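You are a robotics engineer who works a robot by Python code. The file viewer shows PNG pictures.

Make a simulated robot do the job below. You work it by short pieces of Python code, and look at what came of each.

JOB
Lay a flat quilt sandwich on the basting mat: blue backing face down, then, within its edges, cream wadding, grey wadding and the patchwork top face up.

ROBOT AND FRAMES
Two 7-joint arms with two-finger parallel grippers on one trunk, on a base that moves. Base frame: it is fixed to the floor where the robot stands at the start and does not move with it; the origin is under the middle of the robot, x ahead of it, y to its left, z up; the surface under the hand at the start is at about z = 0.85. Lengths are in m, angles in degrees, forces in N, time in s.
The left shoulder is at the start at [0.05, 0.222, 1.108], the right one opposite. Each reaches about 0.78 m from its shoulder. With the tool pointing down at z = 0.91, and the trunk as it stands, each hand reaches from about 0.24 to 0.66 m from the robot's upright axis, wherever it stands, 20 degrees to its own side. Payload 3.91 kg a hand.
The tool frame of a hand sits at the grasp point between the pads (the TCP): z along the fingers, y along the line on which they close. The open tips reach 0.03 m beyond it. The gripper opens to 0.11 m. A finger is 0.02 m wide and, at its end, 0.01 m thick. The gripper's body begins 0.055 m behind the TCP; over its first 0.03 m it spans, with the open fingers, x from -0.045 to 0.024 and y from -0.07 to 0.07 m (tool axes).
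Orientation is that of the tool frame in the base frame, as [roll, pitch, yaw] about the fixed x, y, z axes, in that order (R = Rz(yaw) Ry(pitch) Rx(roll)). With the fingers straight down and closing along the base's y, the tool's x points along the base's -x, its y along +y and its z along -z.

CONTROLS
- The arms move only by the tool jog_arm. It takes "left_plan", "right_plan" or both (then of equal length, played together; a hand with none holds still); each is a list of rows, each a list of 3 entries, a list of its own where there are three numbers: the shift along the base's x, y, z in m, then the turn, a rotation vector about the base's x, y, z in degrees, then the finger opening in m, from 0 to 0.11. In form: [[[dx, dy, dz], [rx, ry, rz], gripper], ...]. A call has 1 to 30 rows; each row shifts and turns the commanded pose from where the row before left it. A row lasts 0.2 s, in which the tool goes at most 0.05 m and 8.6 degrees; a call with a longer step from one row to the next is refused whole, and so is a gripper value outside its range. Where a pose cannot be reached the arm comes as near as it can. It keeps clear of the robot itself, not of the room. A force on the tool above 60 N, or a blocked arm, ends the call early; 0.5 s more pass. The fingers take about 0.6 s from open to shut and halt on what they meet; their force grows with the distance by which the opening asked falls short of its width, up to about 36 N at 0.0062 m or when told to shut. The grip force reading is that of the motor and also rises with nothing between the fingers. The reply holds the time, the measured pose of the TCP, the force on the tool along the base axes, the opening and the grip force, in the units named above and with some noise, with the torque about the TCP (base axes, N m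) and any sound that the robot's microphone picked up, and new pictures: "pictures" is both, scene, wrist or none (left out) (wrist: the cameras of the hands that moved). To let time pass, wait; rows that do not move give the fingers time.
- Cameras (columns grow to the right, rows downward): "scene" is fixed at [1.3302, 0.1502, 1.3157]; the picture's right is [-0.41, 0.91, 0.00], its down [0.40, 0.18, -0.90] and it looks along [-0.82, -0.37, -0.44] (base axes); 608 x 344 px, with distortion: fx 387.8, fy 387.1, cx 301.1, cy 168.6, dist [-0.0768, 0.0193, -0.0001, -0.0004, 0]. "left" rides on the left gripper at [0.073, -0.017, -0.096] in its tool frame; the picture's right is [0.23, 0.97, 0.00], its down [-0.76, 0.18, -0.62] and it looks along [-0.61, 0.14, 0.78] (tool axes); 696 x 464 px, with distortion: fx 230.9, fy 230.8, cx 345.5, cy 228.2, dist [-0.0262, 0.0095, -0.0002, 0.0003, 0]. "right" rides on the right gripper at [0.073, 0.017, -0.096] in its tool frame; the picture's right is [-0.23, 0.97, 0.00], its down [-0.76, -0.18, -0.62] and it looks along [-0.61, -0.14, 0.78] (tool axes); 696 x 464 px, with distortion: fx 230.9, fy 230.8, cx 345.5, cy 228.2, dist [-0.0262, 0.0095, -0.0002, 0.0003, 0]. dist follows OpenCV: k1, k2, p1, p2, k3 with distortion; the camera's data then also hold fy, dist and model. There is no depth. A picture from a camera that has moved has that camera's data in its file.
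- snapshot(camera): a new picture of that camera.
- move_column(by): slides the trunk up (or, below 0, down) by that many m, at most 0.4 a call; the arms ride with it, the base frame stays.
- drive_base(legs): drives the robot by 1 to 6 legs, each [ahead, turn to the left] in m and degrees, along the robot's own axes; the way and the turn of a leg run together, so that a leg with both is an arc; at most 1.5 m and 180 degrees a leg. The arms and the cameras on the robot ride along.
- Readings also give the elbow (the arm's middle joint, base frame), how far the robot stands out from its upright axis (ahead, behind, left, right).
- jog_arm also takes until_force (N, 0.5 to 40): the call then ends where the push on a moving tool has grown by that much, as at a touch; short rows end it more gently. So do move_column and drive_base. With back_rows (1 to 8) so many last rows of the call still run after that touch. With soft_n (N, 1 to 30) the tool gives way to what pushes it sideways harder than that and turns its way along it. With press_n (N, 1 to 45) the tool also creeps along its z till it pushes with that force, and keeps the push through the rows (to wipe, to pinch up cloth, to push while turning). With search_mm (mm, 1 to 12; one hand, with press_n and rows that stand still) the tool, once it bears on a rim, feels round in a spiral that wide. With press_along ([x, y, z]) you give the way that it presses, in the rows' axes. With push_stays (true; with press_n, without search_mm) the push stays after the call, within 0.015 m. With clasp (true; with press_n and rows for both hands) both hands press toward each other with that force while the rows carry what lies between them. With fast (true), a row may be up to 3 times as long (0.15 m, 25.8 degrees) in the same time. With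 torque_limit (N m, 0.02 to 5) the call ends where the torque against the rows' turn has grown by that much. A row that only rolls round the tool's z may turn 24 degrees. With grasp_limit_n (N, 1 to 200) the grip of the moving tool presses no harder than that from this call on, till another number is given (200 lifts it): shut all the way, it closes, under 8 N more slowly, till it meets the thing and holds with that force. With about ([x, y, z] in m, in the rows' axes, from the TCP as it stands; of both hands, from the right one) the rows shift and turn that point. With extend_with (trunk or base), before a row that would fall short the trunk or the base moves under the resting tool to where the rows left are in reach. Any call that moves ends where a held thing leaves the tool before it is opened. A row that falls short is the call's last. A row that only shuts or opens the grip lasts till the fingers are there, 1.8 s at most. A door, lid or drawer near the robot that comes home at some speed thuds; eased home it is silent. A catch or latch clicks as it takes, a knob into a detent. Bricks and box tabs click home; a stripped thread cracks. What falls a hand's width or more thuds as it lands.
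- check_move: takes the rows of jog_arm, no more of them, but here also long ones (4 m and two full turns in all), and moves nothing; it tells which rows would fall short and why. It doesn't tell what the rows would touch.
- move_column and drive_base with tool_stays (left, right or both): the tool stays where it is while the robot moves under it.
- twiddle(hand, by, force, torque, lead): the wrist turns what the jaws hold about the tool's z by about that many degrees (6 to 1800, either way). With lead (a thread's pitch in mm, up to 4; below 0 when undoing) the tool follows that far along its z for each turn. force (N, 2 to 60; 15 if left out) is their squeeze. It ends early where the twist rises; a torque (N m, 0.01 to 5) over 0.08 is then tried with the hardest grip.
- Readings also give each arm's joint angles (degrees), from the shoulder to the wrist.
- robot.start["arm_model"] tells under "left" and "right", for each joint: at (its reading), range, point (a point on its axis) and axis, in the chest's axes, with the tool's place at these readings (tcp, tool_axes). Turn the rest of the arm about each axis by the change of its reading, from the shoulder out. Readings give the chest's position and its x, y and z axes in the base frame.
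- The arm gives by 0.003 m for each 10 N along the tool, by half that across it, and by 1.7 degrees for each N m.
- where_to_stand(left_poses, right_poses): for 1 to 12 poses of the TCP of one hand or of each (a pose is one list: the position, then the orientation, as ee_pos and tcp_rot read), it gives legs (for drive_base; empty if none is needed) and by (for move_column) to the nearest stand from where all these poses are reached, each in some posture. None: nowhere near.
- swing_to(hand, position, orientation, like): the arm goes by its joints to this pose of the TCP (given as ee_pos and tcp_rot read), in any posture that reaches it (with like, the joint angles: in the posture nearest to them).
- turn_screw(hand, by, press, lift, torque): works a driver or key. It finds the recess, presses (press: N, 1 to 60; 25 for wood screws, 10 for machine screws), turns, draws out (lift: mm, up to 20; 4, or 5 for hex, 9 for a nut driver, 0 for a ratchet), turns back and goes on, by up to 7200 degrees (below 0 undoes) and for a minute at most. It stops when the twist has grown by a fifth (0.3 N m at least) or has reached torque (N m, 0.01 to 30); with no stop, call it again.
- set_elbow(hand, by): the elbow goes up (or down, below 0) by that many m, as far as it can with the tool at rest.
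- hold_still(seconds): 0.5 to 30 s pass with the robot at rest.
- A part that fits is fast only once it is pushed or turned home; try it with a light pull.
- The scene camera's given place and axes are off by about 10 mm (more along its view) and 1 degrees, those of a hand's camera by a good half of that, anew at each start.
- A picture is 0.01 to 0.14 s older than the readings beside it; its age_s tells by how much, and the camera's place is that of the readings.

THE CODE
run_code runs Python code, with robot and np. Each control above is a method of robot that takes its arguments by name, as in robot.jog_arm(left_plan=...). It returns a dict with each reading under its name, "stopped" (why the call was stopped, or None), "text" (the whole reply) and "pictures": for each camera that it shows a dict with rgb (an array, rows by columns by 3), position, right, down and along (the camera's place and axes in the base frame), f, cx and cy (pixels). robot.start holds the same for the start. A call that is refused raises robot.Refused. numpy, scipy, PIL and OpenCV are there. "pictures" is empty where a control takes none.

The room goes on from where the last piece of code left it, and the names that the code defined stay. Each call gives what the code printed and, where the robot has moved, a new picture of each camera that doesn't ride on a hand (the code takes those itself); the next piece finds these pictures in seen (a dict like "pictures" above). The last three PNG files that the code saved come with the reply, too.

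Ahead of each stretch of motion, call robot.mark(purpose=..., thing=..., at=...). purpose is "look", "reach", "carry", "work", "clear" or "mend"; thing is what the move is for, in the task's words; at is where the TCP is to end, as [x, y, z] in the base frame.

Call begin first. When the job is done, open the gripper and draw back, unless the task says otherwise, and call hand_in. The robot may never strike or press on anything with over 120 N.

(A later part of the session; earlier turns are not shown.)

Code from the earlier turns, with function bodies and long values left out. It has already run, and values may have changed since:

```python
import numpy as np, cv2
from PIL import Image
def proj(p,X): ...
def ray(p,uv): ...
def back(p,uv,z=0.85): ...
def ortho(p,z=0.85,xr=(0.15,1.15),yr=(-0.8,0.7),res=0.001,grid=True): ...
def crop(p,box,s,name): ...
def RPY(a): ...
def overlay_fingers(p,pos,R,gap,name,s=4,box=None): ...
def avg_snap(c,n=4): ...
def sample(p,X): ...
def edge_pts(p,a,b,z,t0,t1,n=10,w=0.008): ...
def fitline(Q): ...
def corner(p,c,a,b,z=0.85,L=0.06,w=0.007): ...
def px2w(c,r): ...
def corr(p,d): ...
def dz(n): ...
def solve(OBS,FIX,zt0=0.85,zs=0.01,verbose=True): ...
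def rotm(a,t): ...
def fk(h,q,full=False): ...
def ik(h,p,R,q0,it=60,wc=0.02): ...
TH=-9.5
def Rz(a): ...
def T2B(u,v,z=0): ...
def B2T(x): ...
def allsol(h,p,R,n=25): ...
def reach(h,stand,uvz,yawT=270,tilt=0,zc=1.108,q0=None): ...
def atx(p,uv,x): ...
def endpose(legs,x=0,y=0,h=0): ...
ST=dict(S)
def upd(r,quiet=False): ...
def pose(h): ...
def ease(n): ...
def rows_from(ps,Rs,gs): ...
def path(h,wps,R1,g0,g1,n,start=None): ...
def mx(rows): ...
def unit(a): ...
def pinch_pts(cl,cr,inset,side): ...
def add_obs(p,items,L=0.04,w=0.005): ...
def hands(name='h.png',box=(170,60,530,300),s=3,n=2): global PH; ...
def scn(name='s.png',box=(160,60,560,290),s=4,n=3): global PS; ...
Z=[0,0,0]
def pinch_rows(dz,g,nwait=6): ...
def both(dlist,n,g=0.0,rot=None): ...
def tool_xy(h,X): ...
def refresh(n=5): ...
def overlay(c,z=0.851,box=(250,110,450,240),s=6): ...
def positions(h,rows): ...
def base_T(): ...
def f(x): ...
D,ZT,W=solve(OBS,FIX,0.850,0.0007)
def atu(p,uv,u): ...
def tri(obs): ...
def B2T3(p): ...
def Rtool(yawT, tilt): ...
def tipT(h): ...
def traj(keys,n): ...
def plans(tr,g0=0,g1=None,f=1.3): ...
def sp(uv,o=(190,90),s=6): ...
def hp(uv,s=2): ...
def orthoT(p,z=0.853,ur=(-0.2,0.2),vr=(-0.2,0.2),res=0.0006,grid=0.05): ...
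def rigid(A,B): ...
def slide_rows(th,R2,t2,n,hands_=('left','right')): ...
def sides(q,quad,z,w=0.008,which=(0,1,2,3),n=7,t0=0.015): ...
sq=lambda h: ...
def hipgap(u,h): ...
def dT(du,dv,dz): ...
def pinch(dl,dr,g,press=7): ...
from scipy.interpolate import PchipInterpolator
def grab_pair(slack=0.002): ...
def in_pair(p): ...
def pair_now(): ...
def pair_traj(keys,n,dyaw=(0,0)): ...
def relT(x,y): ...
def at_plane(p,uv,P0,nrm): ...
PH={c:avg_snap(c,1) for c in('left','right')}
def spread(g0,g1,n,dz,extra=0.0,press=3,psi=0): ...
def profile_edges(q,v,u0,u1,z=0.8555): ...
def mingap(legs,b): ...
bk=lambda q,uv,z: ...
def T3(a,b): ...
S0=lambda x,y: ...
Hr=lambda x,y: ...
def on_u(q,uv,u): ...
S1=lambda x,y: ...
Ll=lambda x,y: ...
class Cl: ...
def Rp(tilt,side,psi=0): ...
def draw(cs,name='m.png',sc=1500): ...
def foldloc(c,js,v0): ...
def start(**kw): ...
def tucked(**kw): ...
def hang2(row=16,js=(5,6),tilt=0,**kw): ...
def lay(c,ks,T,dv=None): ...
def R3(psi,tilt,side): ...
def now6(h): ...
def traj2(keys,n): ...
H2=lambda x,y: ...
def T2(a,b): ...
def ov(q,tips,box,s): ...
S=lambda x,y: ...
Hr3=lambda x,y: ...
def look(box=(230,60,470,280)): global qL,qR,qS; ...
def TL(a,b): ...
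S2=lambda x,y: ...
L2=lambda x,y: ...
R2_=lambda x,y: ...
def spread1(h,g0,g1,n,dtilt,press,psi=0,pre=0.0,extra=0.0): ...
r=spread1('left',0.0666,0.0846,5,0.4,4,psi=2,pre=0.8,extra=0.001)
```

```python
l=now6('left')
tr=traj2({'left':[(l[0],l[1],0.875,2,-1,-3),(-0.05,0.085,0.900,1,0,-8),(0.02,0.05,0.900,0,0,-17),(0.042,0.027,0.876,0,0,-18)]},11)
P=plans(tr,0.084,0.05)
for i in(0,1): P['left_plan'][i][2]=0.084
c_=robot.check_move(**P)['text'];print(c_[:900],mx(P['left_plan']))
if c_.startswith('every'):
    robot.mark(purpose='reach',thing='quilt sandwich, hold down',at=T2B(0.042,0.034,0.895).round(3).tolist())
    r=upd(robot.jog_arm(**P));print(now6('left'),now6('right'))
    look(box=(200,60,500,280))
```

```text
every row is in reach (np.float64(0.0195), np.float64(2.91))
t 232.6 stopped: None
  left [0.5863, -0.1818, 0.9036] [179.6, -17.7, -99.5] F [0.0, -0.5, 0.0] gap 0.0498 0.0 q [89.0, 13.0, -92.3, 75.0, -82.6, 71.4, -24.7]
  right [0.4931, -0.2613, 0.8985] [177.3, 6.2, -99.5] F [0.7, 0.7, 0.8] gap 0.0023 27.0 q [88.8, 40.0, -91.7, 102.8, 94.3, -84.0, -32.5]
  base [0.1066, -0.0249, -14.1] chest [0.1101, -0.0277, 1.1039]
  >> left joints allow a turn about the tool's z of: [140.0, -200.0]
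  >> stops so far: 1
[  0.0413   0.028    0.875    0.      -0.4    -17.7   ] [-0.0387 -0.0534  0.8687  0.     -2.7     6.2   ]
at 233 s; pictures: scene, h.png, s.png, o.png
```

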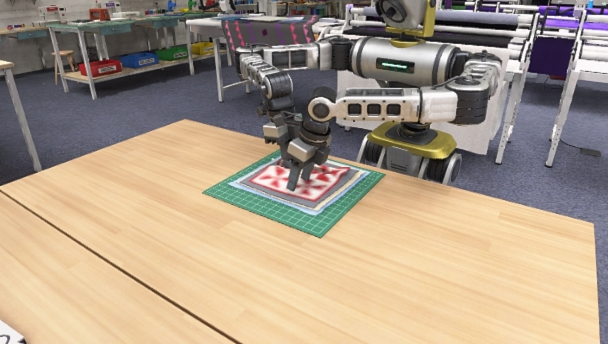

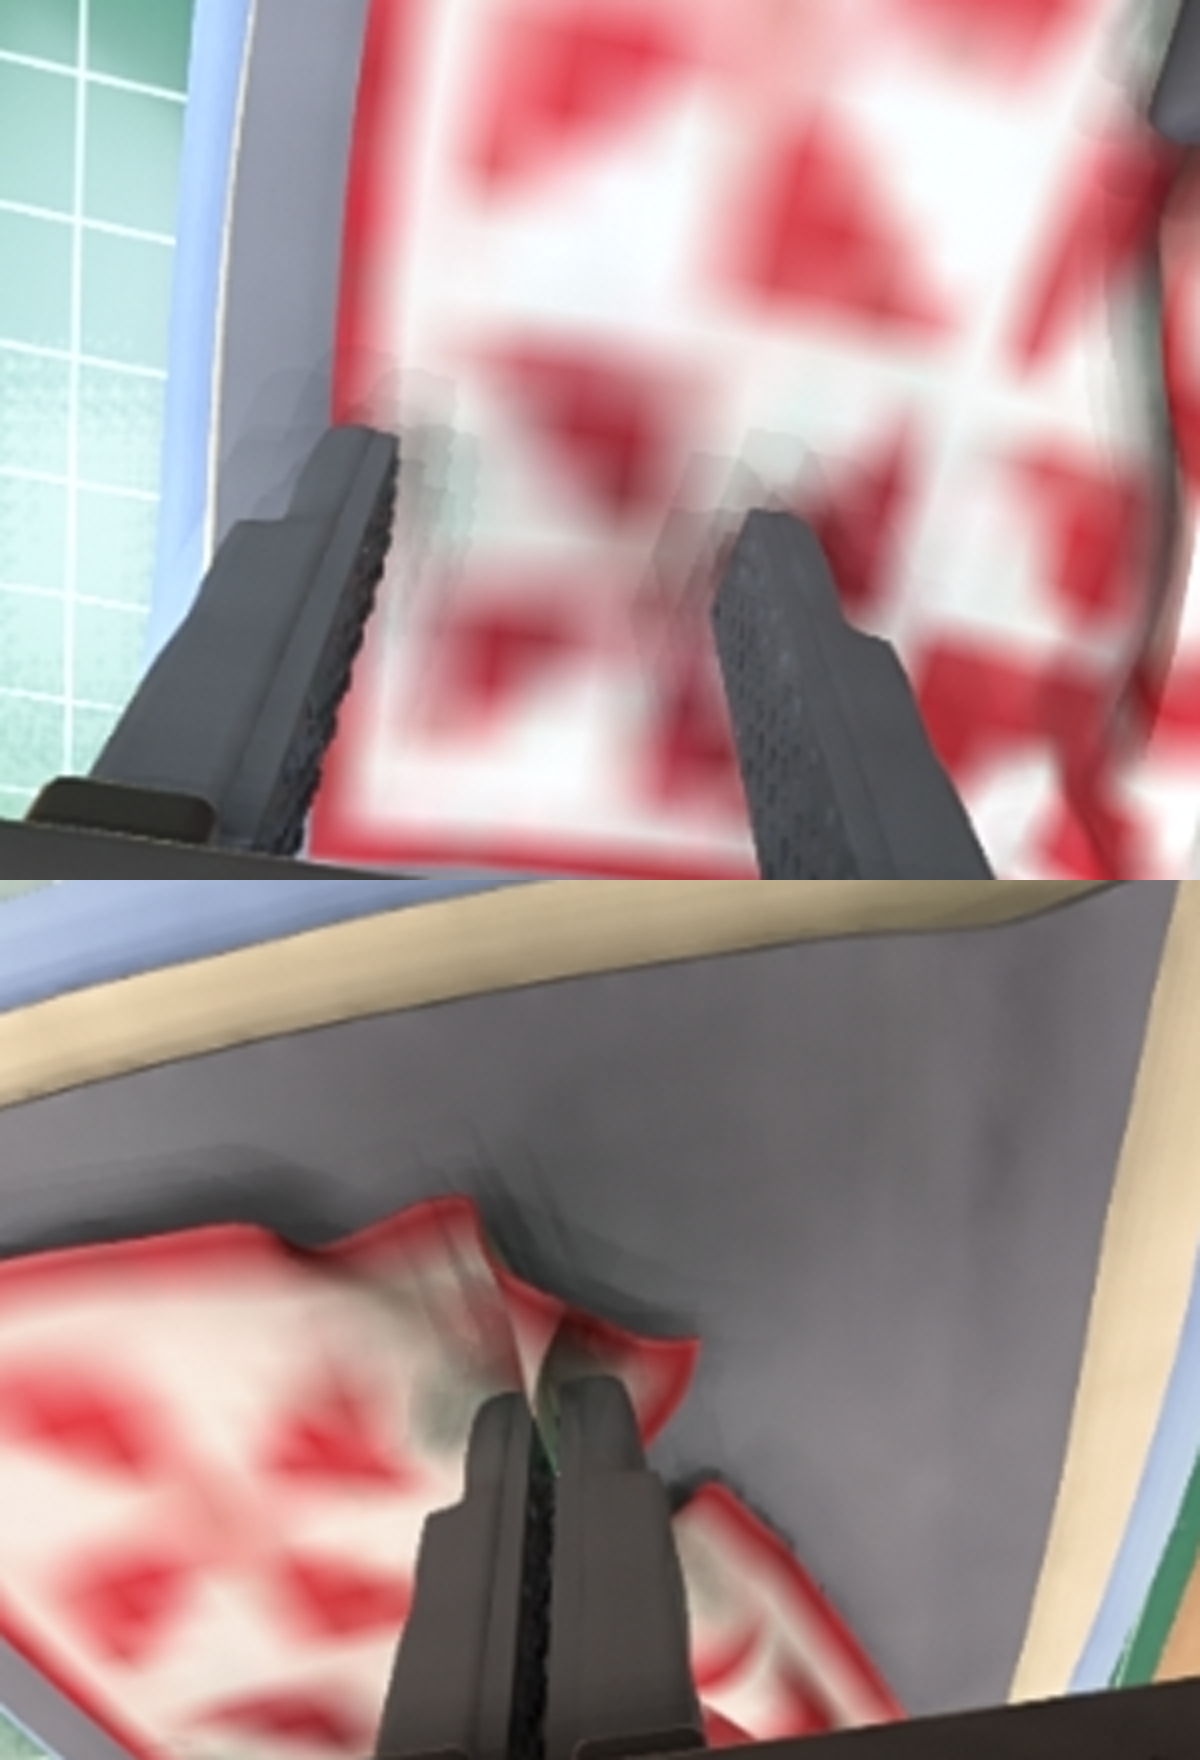

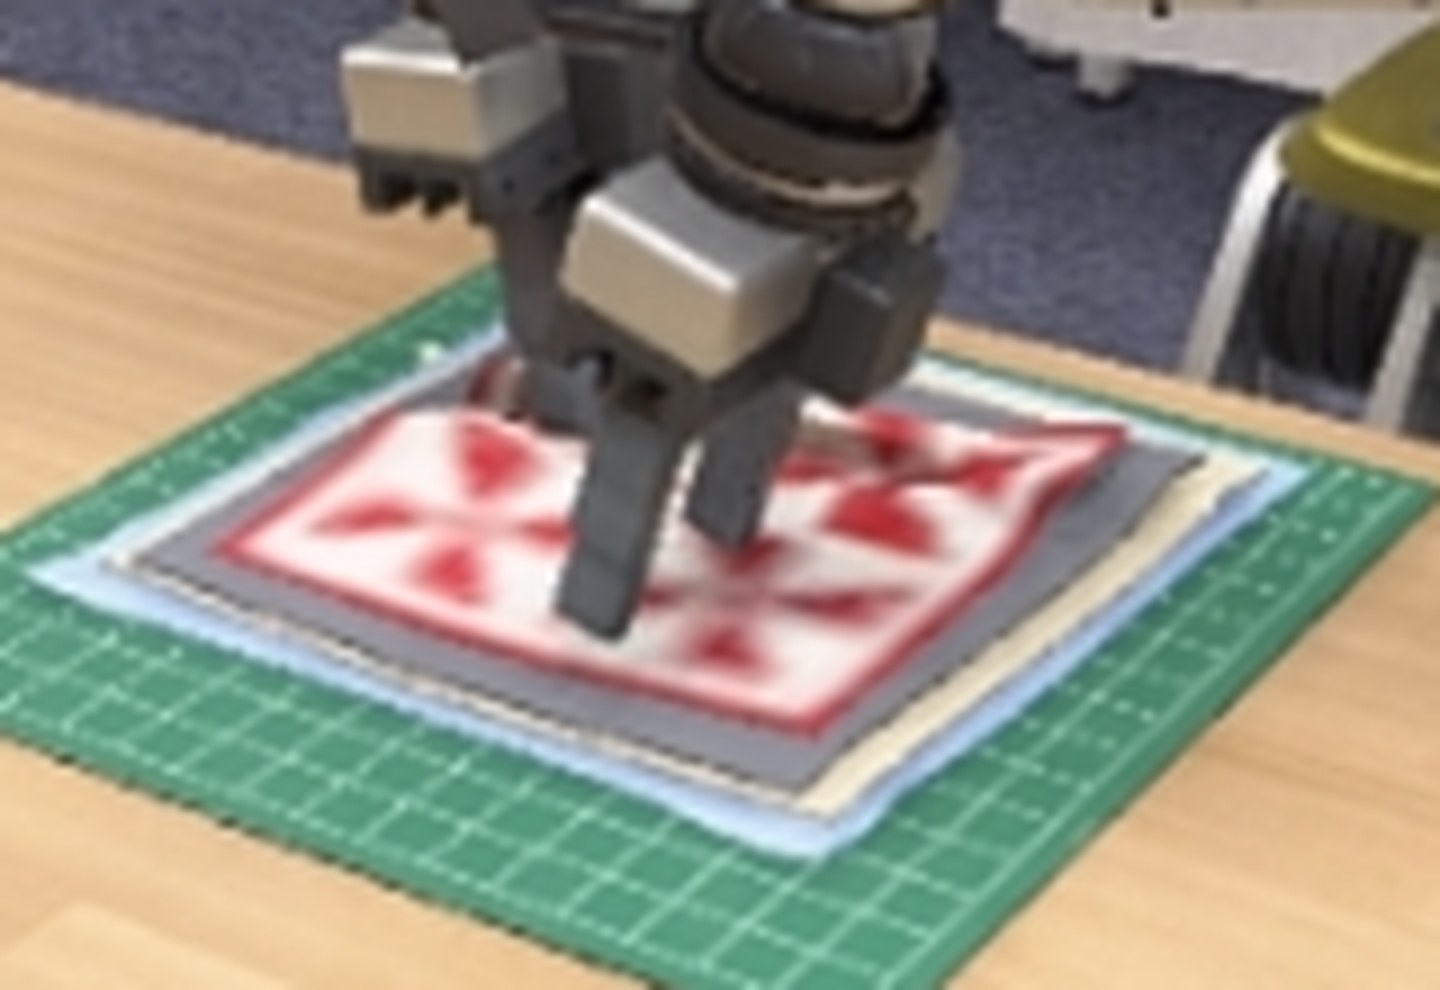

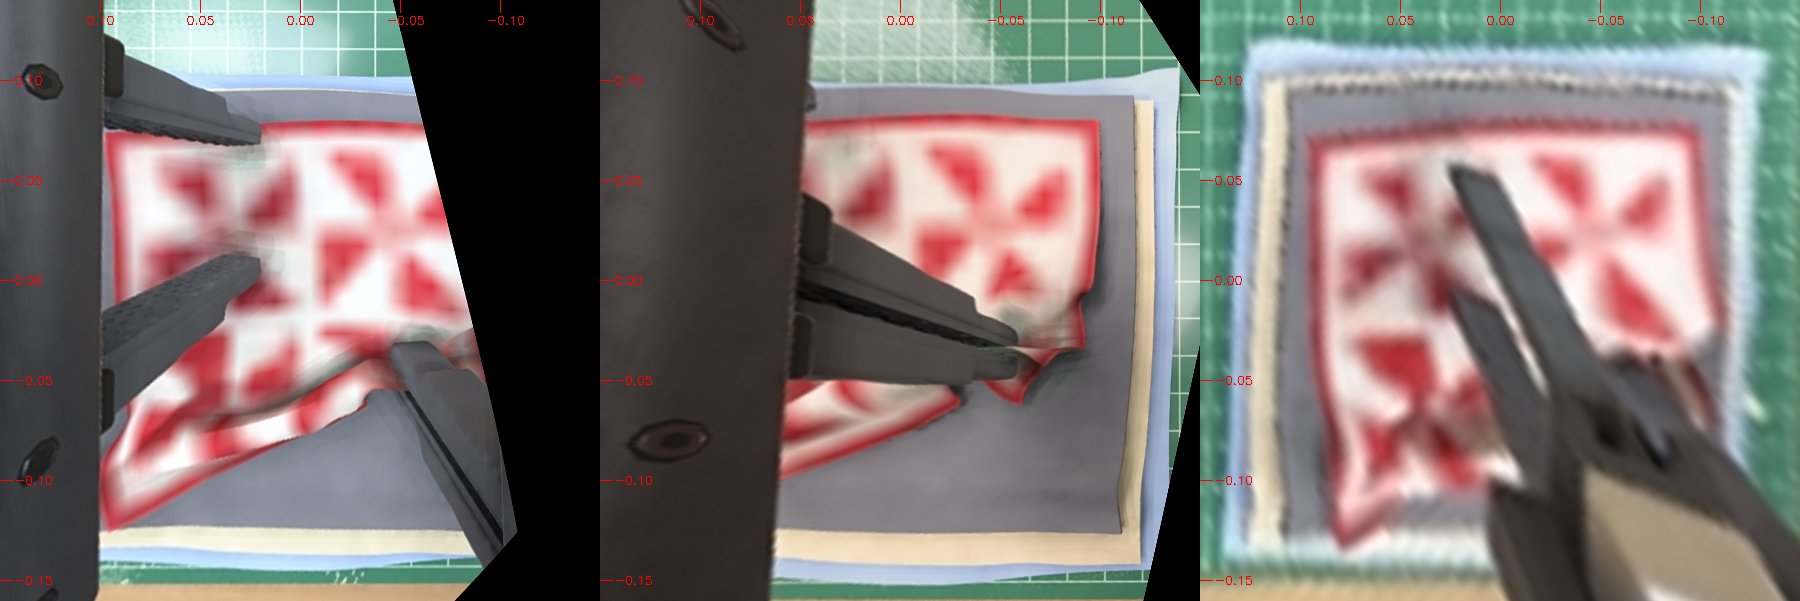

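```python
robot.mark(purpose='work',thing='quilt sandwich, hold down',at=T2B(0.042,0.034,0.893).round(3).tolist())
r=upd(robot.jog_arm(left_plan=[[dT(0,0,-0.007),Z,0.05]]+[[Z,Z,0.05]]*4,press_n=7,push_stays=True))
def edge_rows(h,keys,n):
    """keys: (u,v,z,psi,tilt,side,gap) of the near finger's outer bottom edge"""
    s6=now6(h);g=ST[h+'_finger_gap'];ysg=np.sign(R3(0,0,0)[:,1]@np.array(dT(-1,0,0)))
    E=B2T3(T2B(*s6[:3])+ysg*R3(*s6[3:])[:,1]*(g/2+0.01))
    if keys is None: return E
    K=np.array([[*E,*s6[3:],g]]+[list(k) for k in keys],float)
    d=np.linspace(0,1,len(K));X=PchipInterpolator(d,K)(np.clip(ease(n),0,1))
    Rs=[R3(*x[3:6]) for x in X];ps=[T2B(*x[:3])-ysg*R[:,1]*(x[6]/2+0.01)-0.03*R[:,2] for x,R in zip(X,Rs)]
    return rows_from(ps,Rs,X[:,6])
E=edge_rows('right',None,0);print(E)
rows=edge_rows('right',[(*E,0,6,4,0.024)],4);rows+=[[Z,Z,0.024]]
c_=robot.check_move(right_plan=rows)['text'];print(c_[:600],rows)
if c_.startswith('every'):
    robot.mark(purpose='work',thing='patchwork top, smooth near right corner',at=T2B(-0.09,-0.09,0.896).round(3).tolist())
    r=upd(robot.jog_arm(right_plan=rows));print(now6('left'),now6('right'),edge_rows('right',None,0))
    look(box=(230,40,560,260))
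```

```text
t 233.8 stopped: None
  left [0.5871, -0.1851, 0.8909] [179.8, -17.6, -99.4] F [1.1, 1.4, 6.2] gap 0.0498 0.1 q [87.8, 12.5, -92.9, 74.4, -83.5, 70.1, -24.8]
  right [0.4929, -0.2611, 0.8986] [177.3, 6.2, -99.5] F [0.3, 0.5, 0.5] gap 0.0023 27.5 q [88.8, 40.0, -91.7, 102.8, 94.3, -84.0, -32.5]
  base [0.1066, -0.0249, -14.1] chest [0.1098, -0.0274, 1.104]
  >> left joints allow a turn about the tool's z of: [140.0, -200.0]
  >> stops so far: 1
[-0.05   -0.0533  0.8693]
every row is in reach [[[0.00107, -2e-05, 0.00029], [-0.6, -1.362, -0.152], 0.0059], [[0.00212, -4e-05, 0.00079], [-1.2, -2.726, -0.276], 0.0132], [[0.00207, -3e-05, 0.00107], [-1.2, -2.729, -0.239], 0.0204], [[0.00101, -1e-05, 0.00064], [-0.6, -1.366, -0.106], 0.024], [[0, 0, 0], [0, 0, 0], 0.024]]
t 235.3 stopped: None
  left [0.5871, -0.1851, 0.8907] [179.8, -17.6, -99.4] F [0.3, 1.0, 5.9] gap 0.0498 0.0 q [87.8, 12.6, -92.9, 74.5, -83.6, 70.0, -24.8]
  right [0.4984, -0.2619, 0.9008] [-173.8, 4.1, -99.3] F [-0.4, -0.1, -1.1] gap 0.024 0.0 q [89.7, 41.3, -92.6, 108.5, 85.3, -80.9, -27.1]
  base [0.1066, -0.0249, -14.1] chest [0.1097, -0.0275, 1.1039]
  >> right joints allow a turn about the tool's z of: [200.0, -140.0]
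  >> stops so far: 1
[  0.0428   0.025    0.8621   0.1     -0.2    -17.6   ] [-0.0287 -0.0542  0.8711  0.2     6.2     4.1   ] [-0.0506 -0.0541  0.8687]
at 235 s; pictures: scene, h.png, s.png, o.png
```

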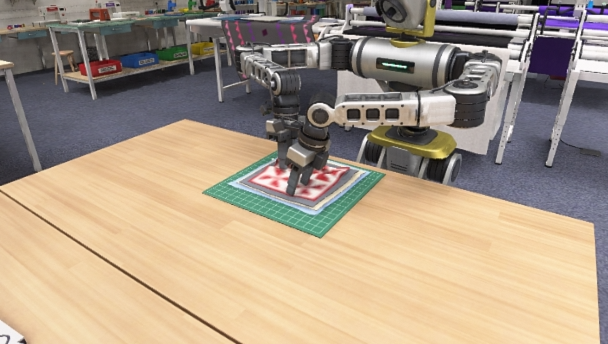

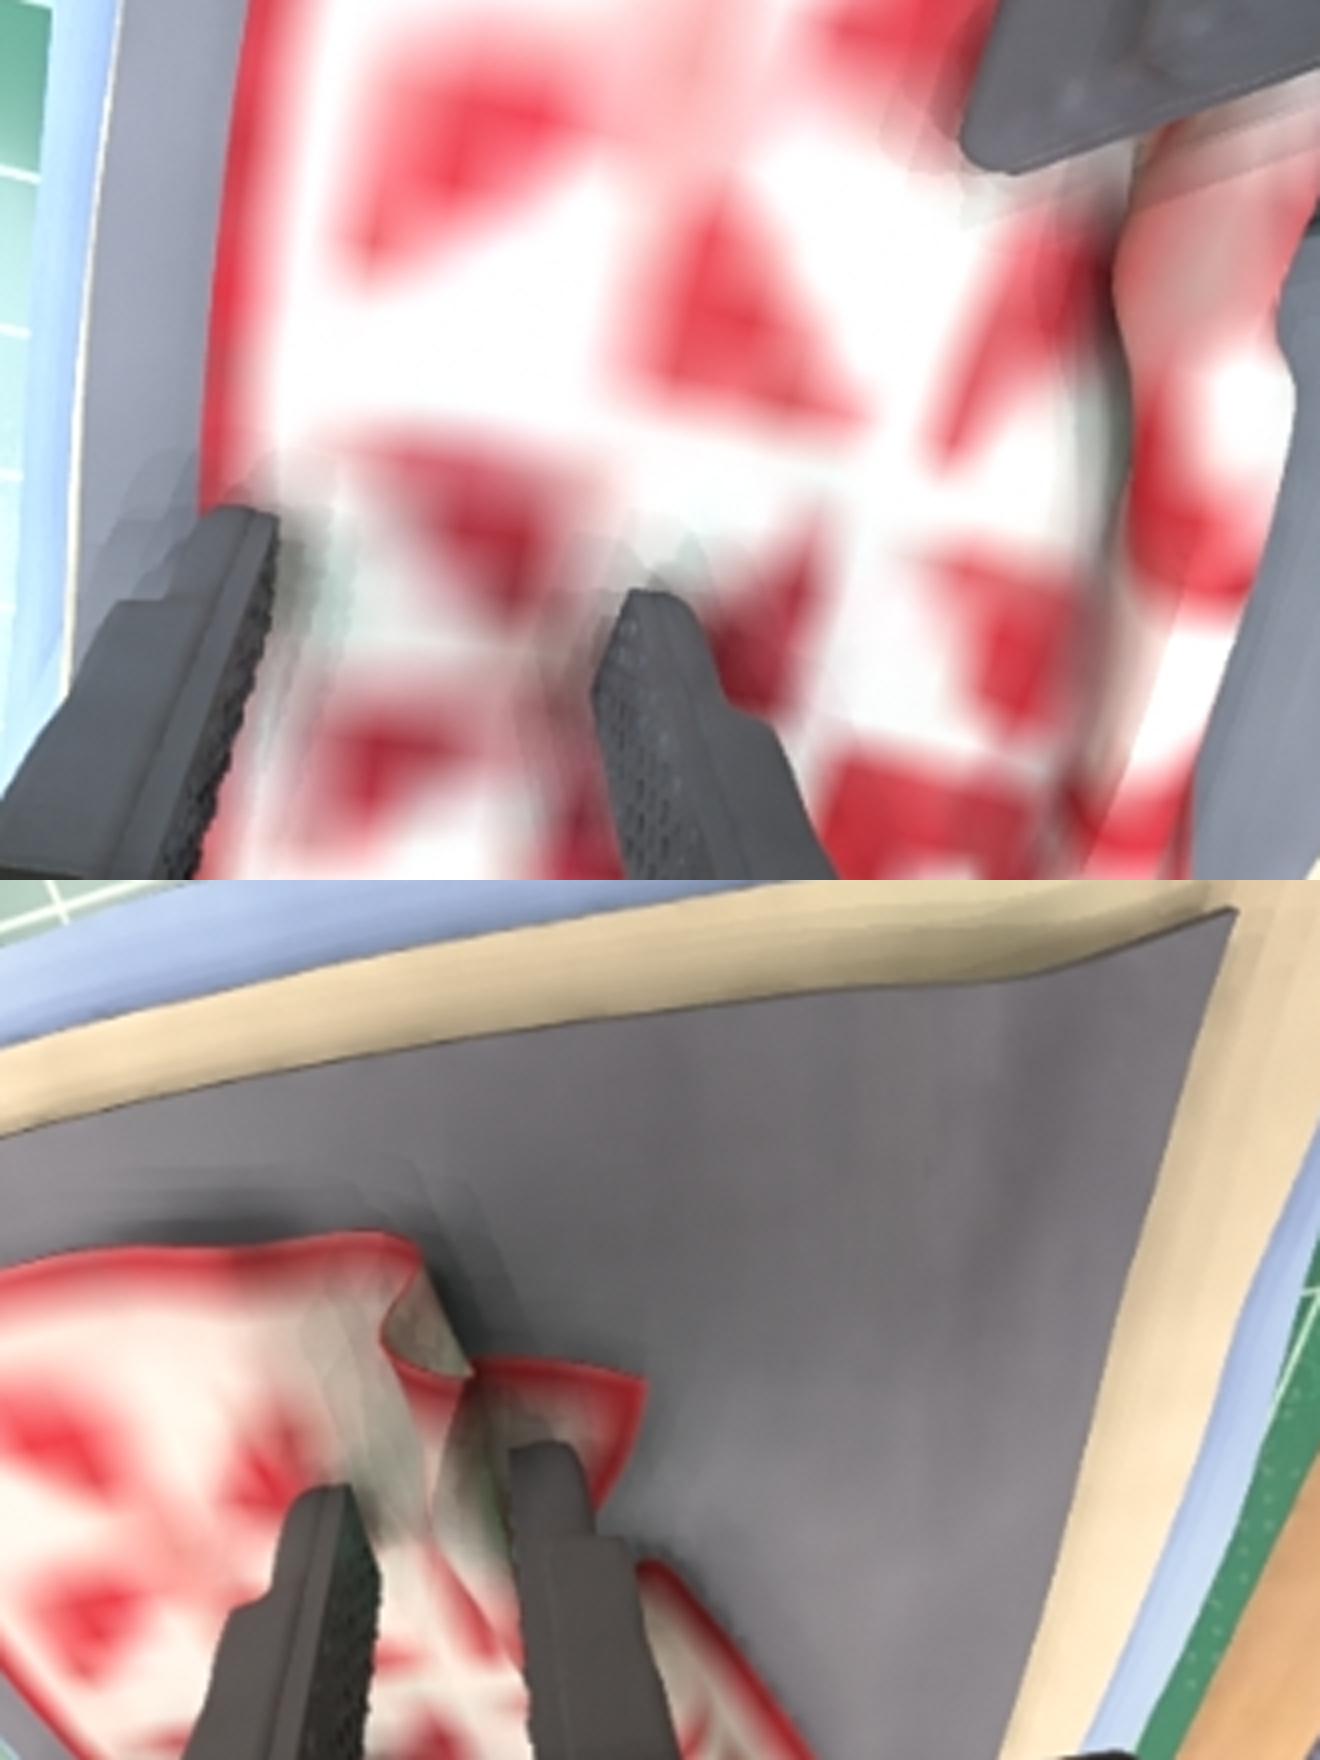

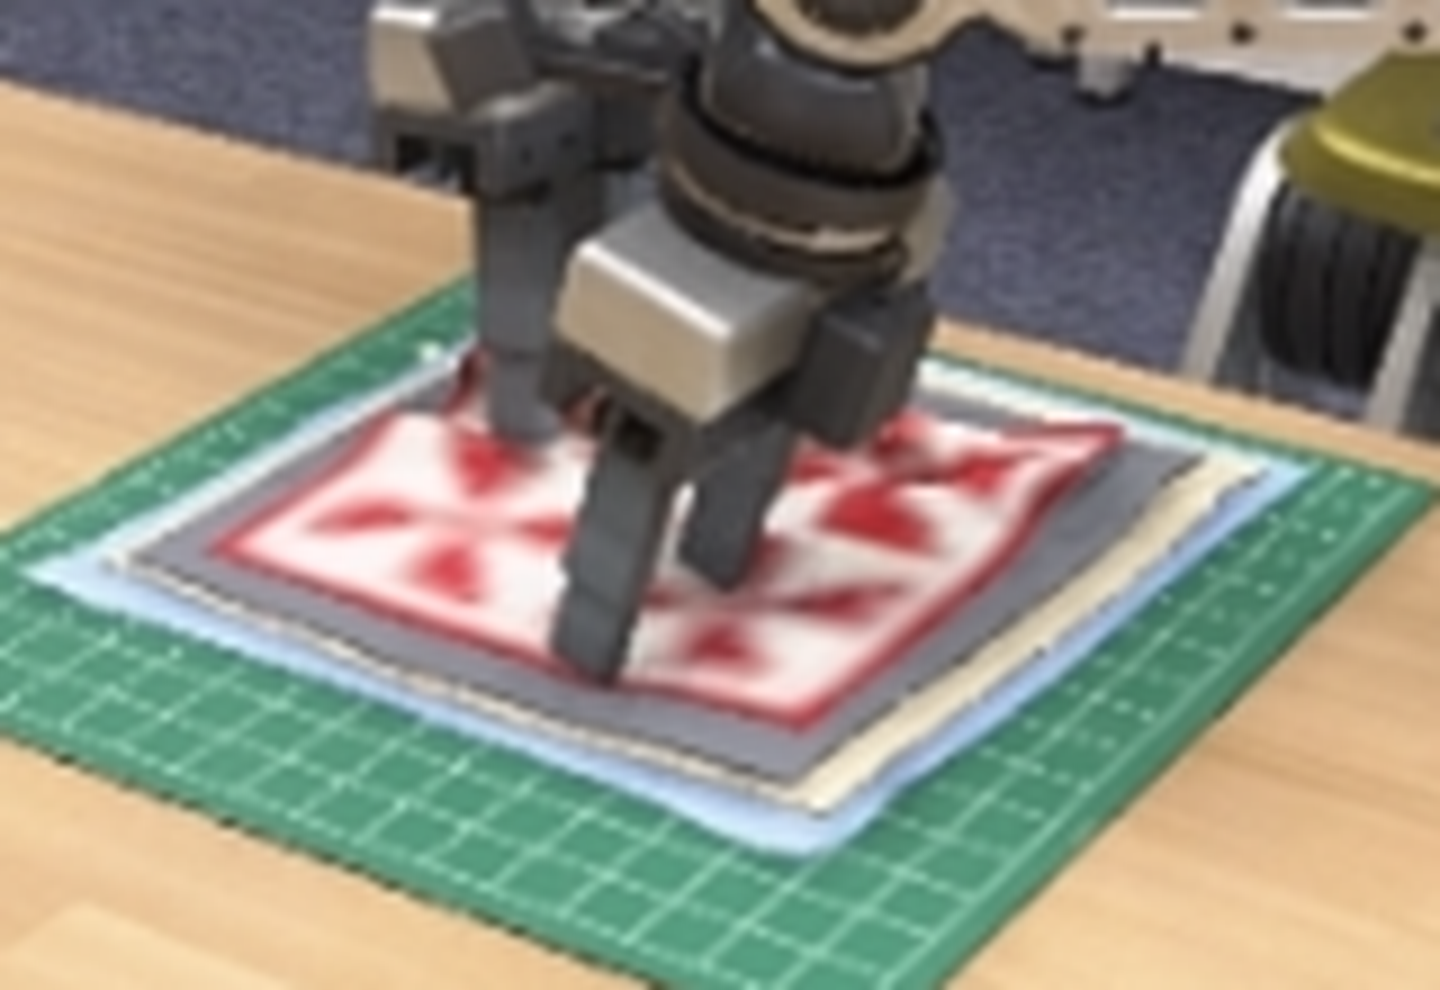

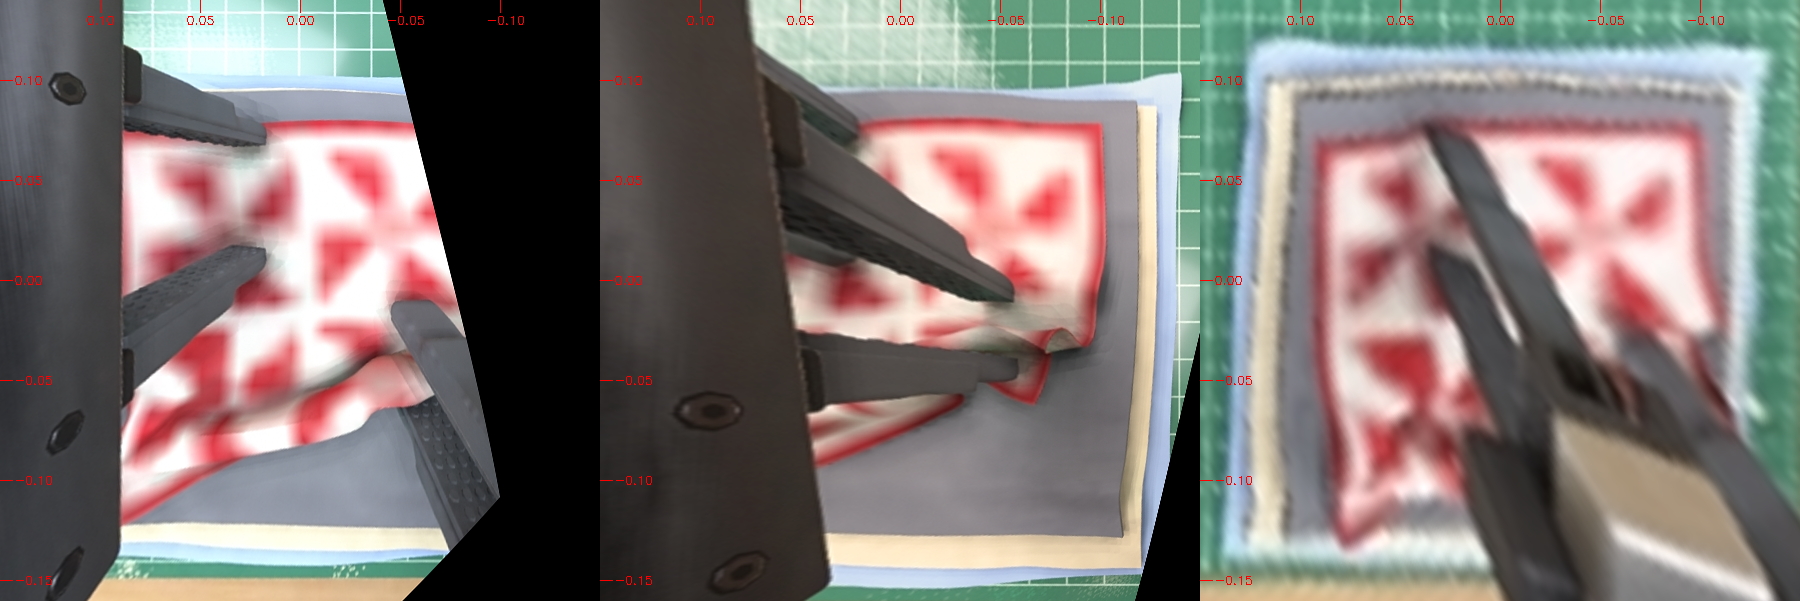

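```python
rows=edge_rows('right',[(-0.052,-0.059,0.8655,0,15,2,0.046)],4)
c_=robot.check_move(right_plan=rows)['text'];print(c_[:600])
if c_.startswith('every'):
    r=upd(robot.jog_arm(right_plan=rows),True)
    d=dT(-0.0040,-0.0026,0)
    rows=[[dT(0,0,-0.002),Z,0.046]]+[[Z,Z,0.046]]*4+[[d,Z,0.046]]*7+[[Z,Z,0.046]]*2
    r=upd(robot.jog_arm(right_plan=rows,press_n=1.5));print(now6('left'),now6('right'),edge_rows('right',None,0),r.get('right_mean force'))
    look(box=(230,40,560,260))
```

```text
every row is in reach
t 239.5 stopped: None
  left [0.587, -0.1851, 0.8908] [179.6, -17.8, -99.4] F [-0.3, 0.5, 6.8] gap 0.0498 0.1 q [87.8, 12.6, -92.9, 74.5, -83.5, 70.0, -24.8]
  right [0.4731, -0.2797, 0.8961] [-165.0, 2.2, -99.6] F [2.6, 1.0, 3.6] gap 0.0455 0.1 q [89.2, 48.9, -94.1, 121.3, 73.8, -78.8, -20.1]
  base [0.1066, -0.0249, -14.1] chest [0.1098, -0.0274, 1.1039]
  >> right joints allow a turn about the tool's z of: [210.0, -150.0]
  >> stops so far: 1
[  0.0426   0.0248   0.8622   0.1     -0.4    -17.8   ] [-0.0462 -0.077   0.8671 -0.1    15.      2.2   ] [-0.0778 -0.0766  0.8587] [2.36, 1.16, 3.3]
at 240 s; pictures: scene, h.png, s.png, o.png
```

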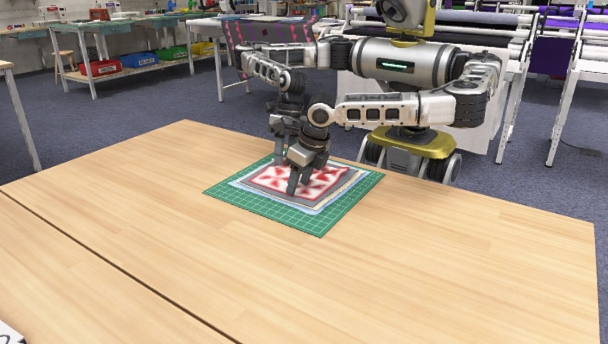

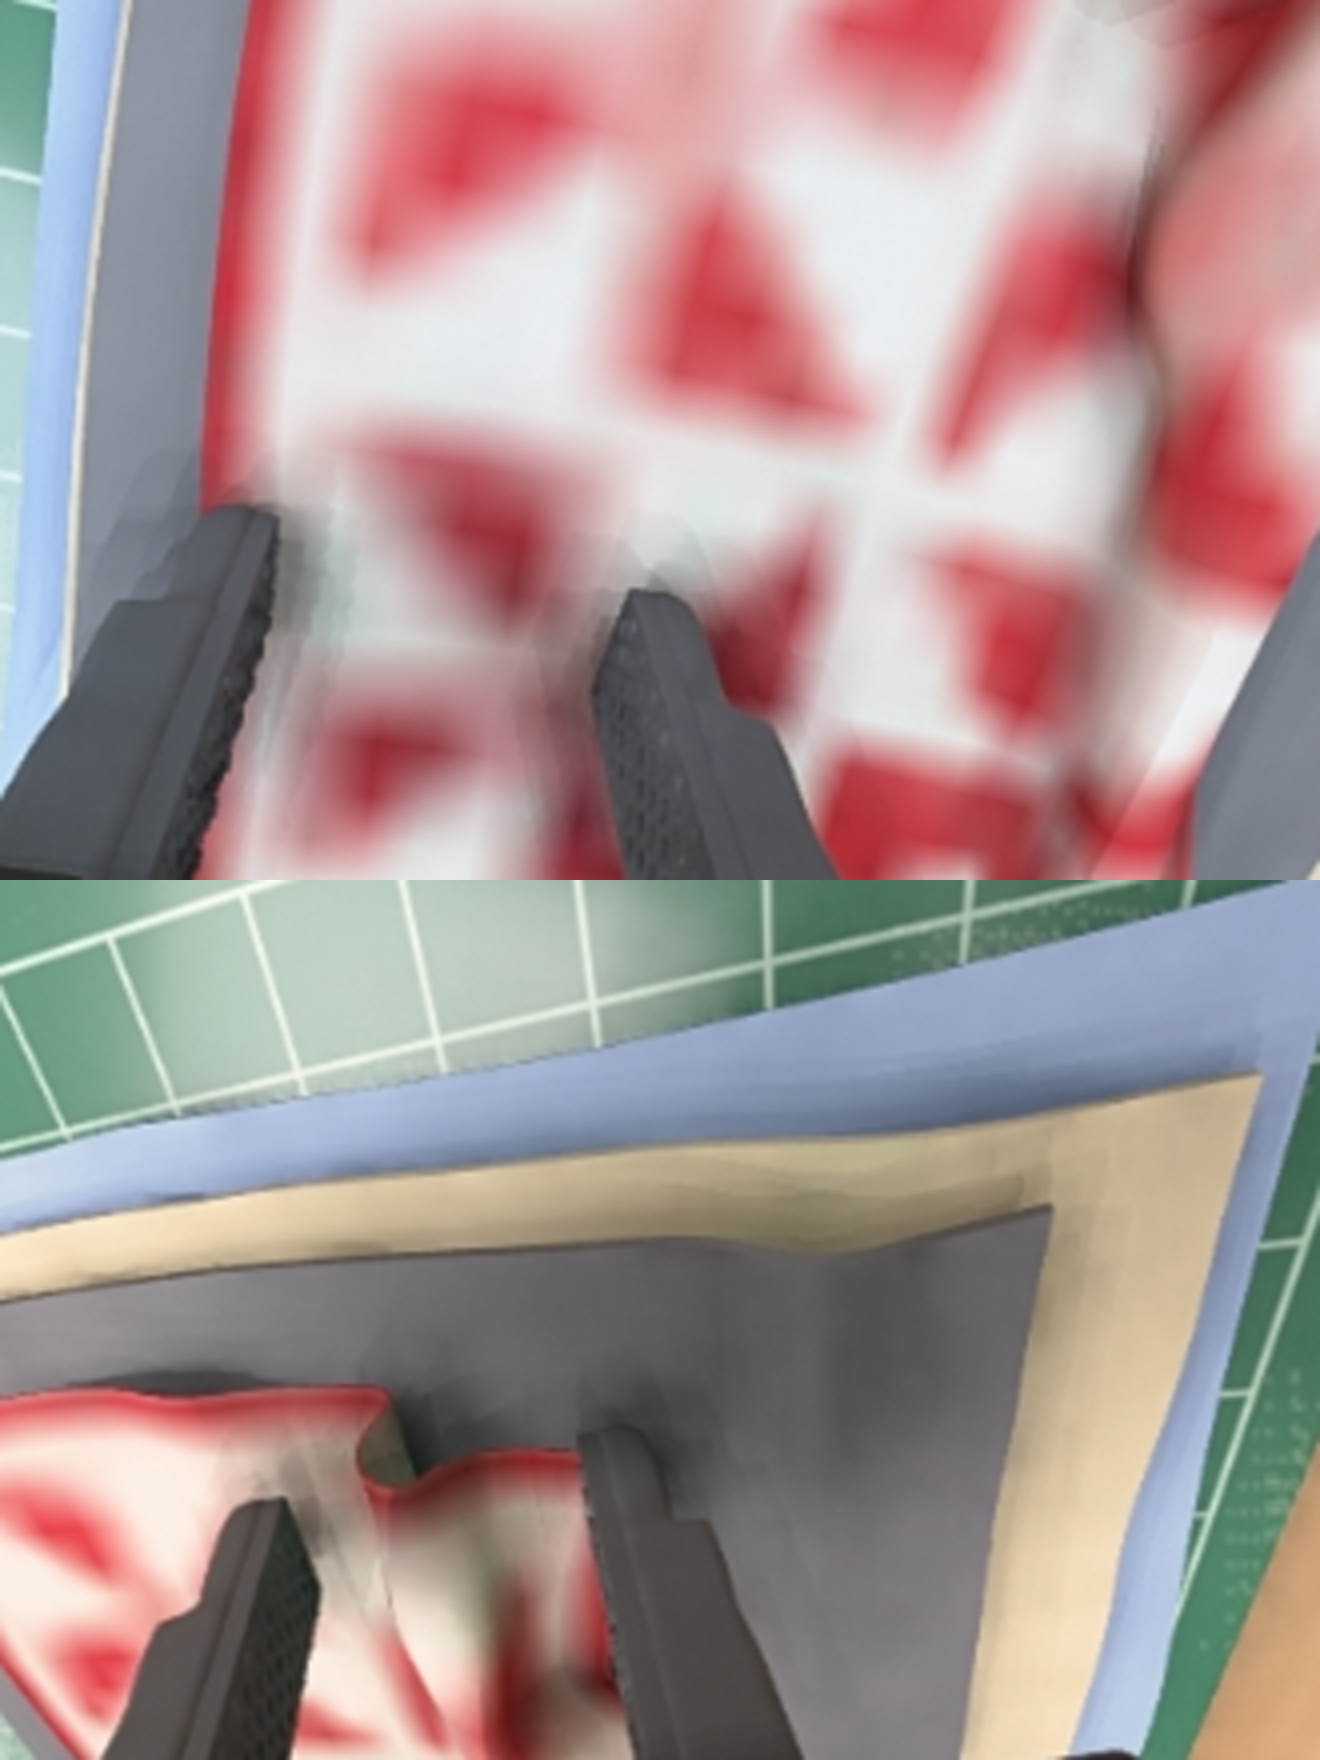

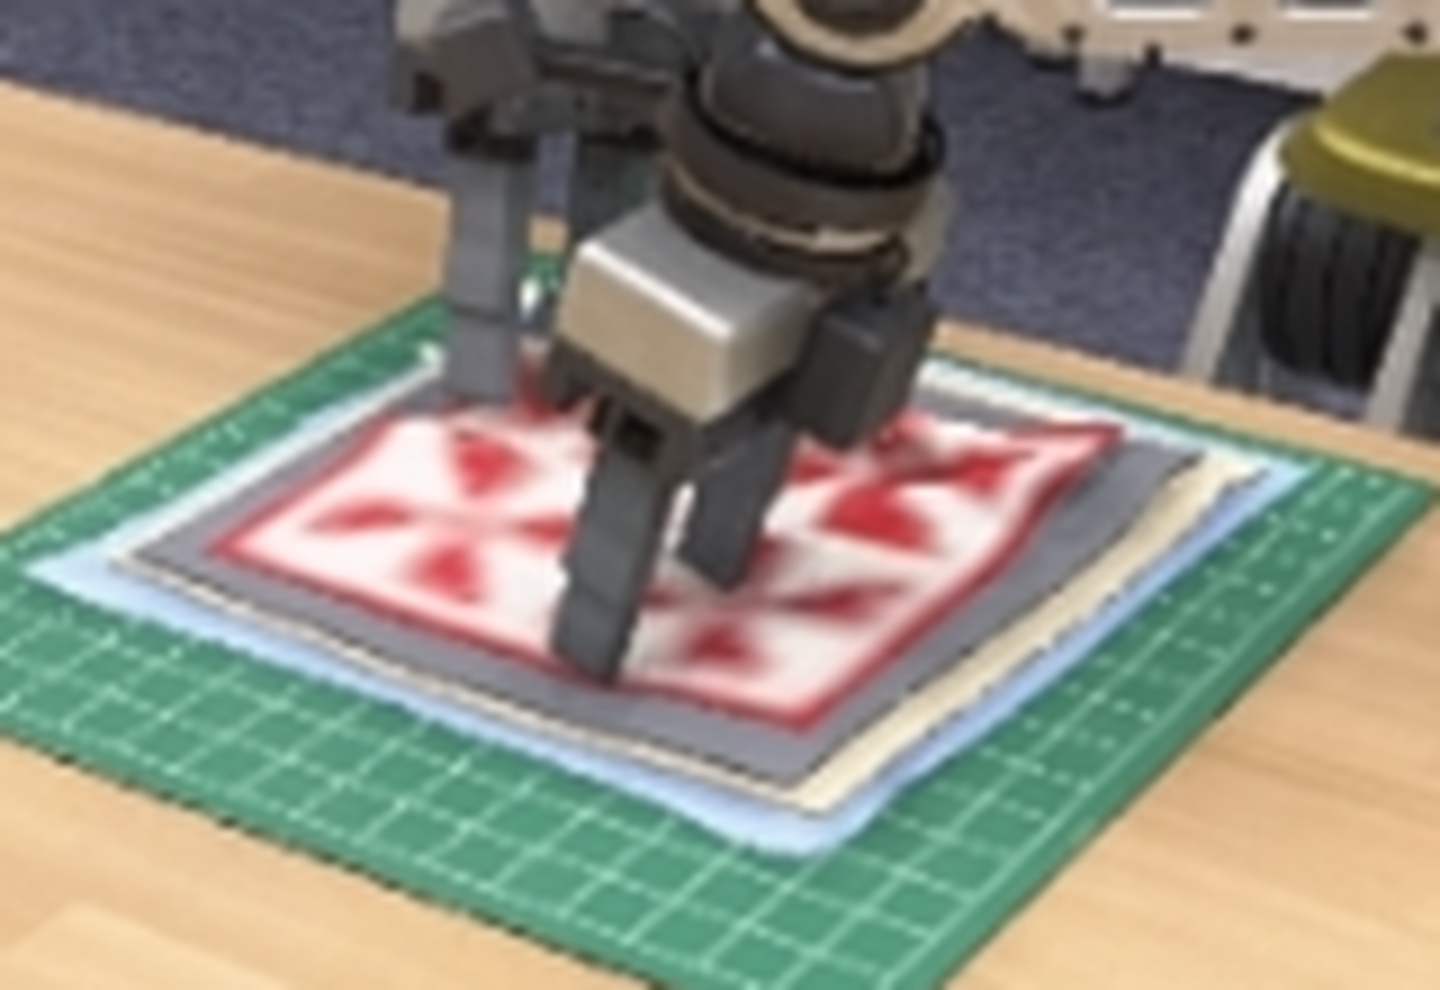

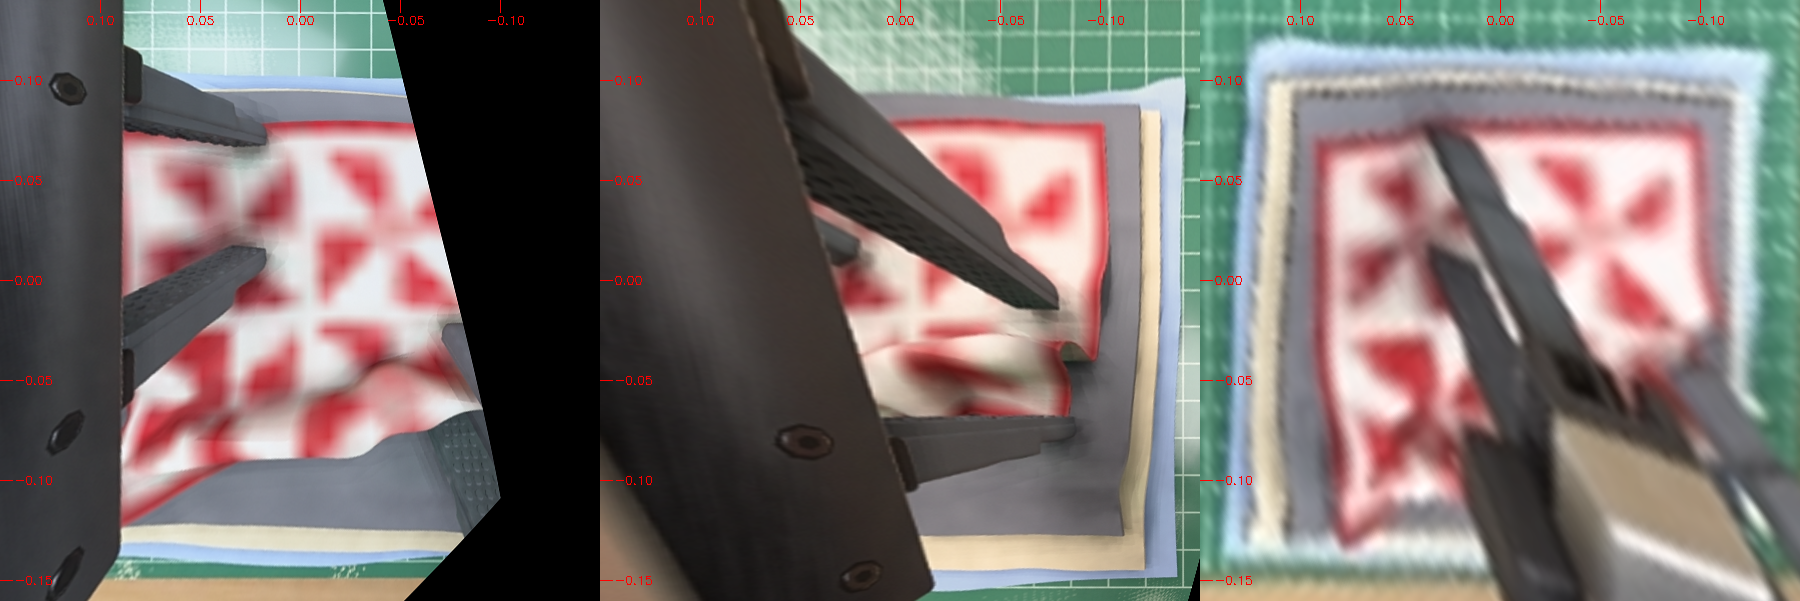

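```python
s6=now6('right')
tr=traj2({'right':[(s6[0]-0.002,s6[1],0.884,0,12,2),(-0.060,-0.072,0.897,0,3,1),(-0.064,-0.069,0.885,0,0,0)]},8)
P=plans(tr,0.046)
for row,g in zip(P['right_plan'],(0.046,0.046,0.046,0.036,0.02,0.004,0.0,0.0)): row[2]=g
c_=robot.check_move(**P)['text'];print(c_[:600])
if c_.startswith('every'):
    r=upd(robot.jog_arm(**P));print(now6('right'))
    look(box=(230,40,560,260))
    Image.fromarray(overlay('right',0.862,box=(260,100,460,260),s=6)).save('h.png')
```

```text
every row is in reach
t 241.4 stopped: None
  left [0.5871, -0.1851, 0.8908] [179.6, -17.8, -99.4] F [-0.3, 1.7, 6.8] gap 0.0498 0.0 q [87.8, 12.6, -92.9, 74.5, -83.5, 70.0, -24.8]
  right [0.4638, -0.2686, 0.9139] [-180.0, -0.3, -99.5] F [-0.1, -0.4, 0.7] gap 0.0001 28.1 q [91.5, 42.3, -91.8, 111.8, 90.6, -89.2, -25.2]
  base [0.1066, -0.0249, -14.1] chest [0.1097, -0.0276, 1.1039]
  >> right joints allow a turn about the tool's z of: [190.0, -140.0]
  >> stops so far: 1
[-0.0649 -0.0688  0.8839  0.      0.     -0.3   ]
at 241 s; pictures: scene, s.png, o.png, h.png
```

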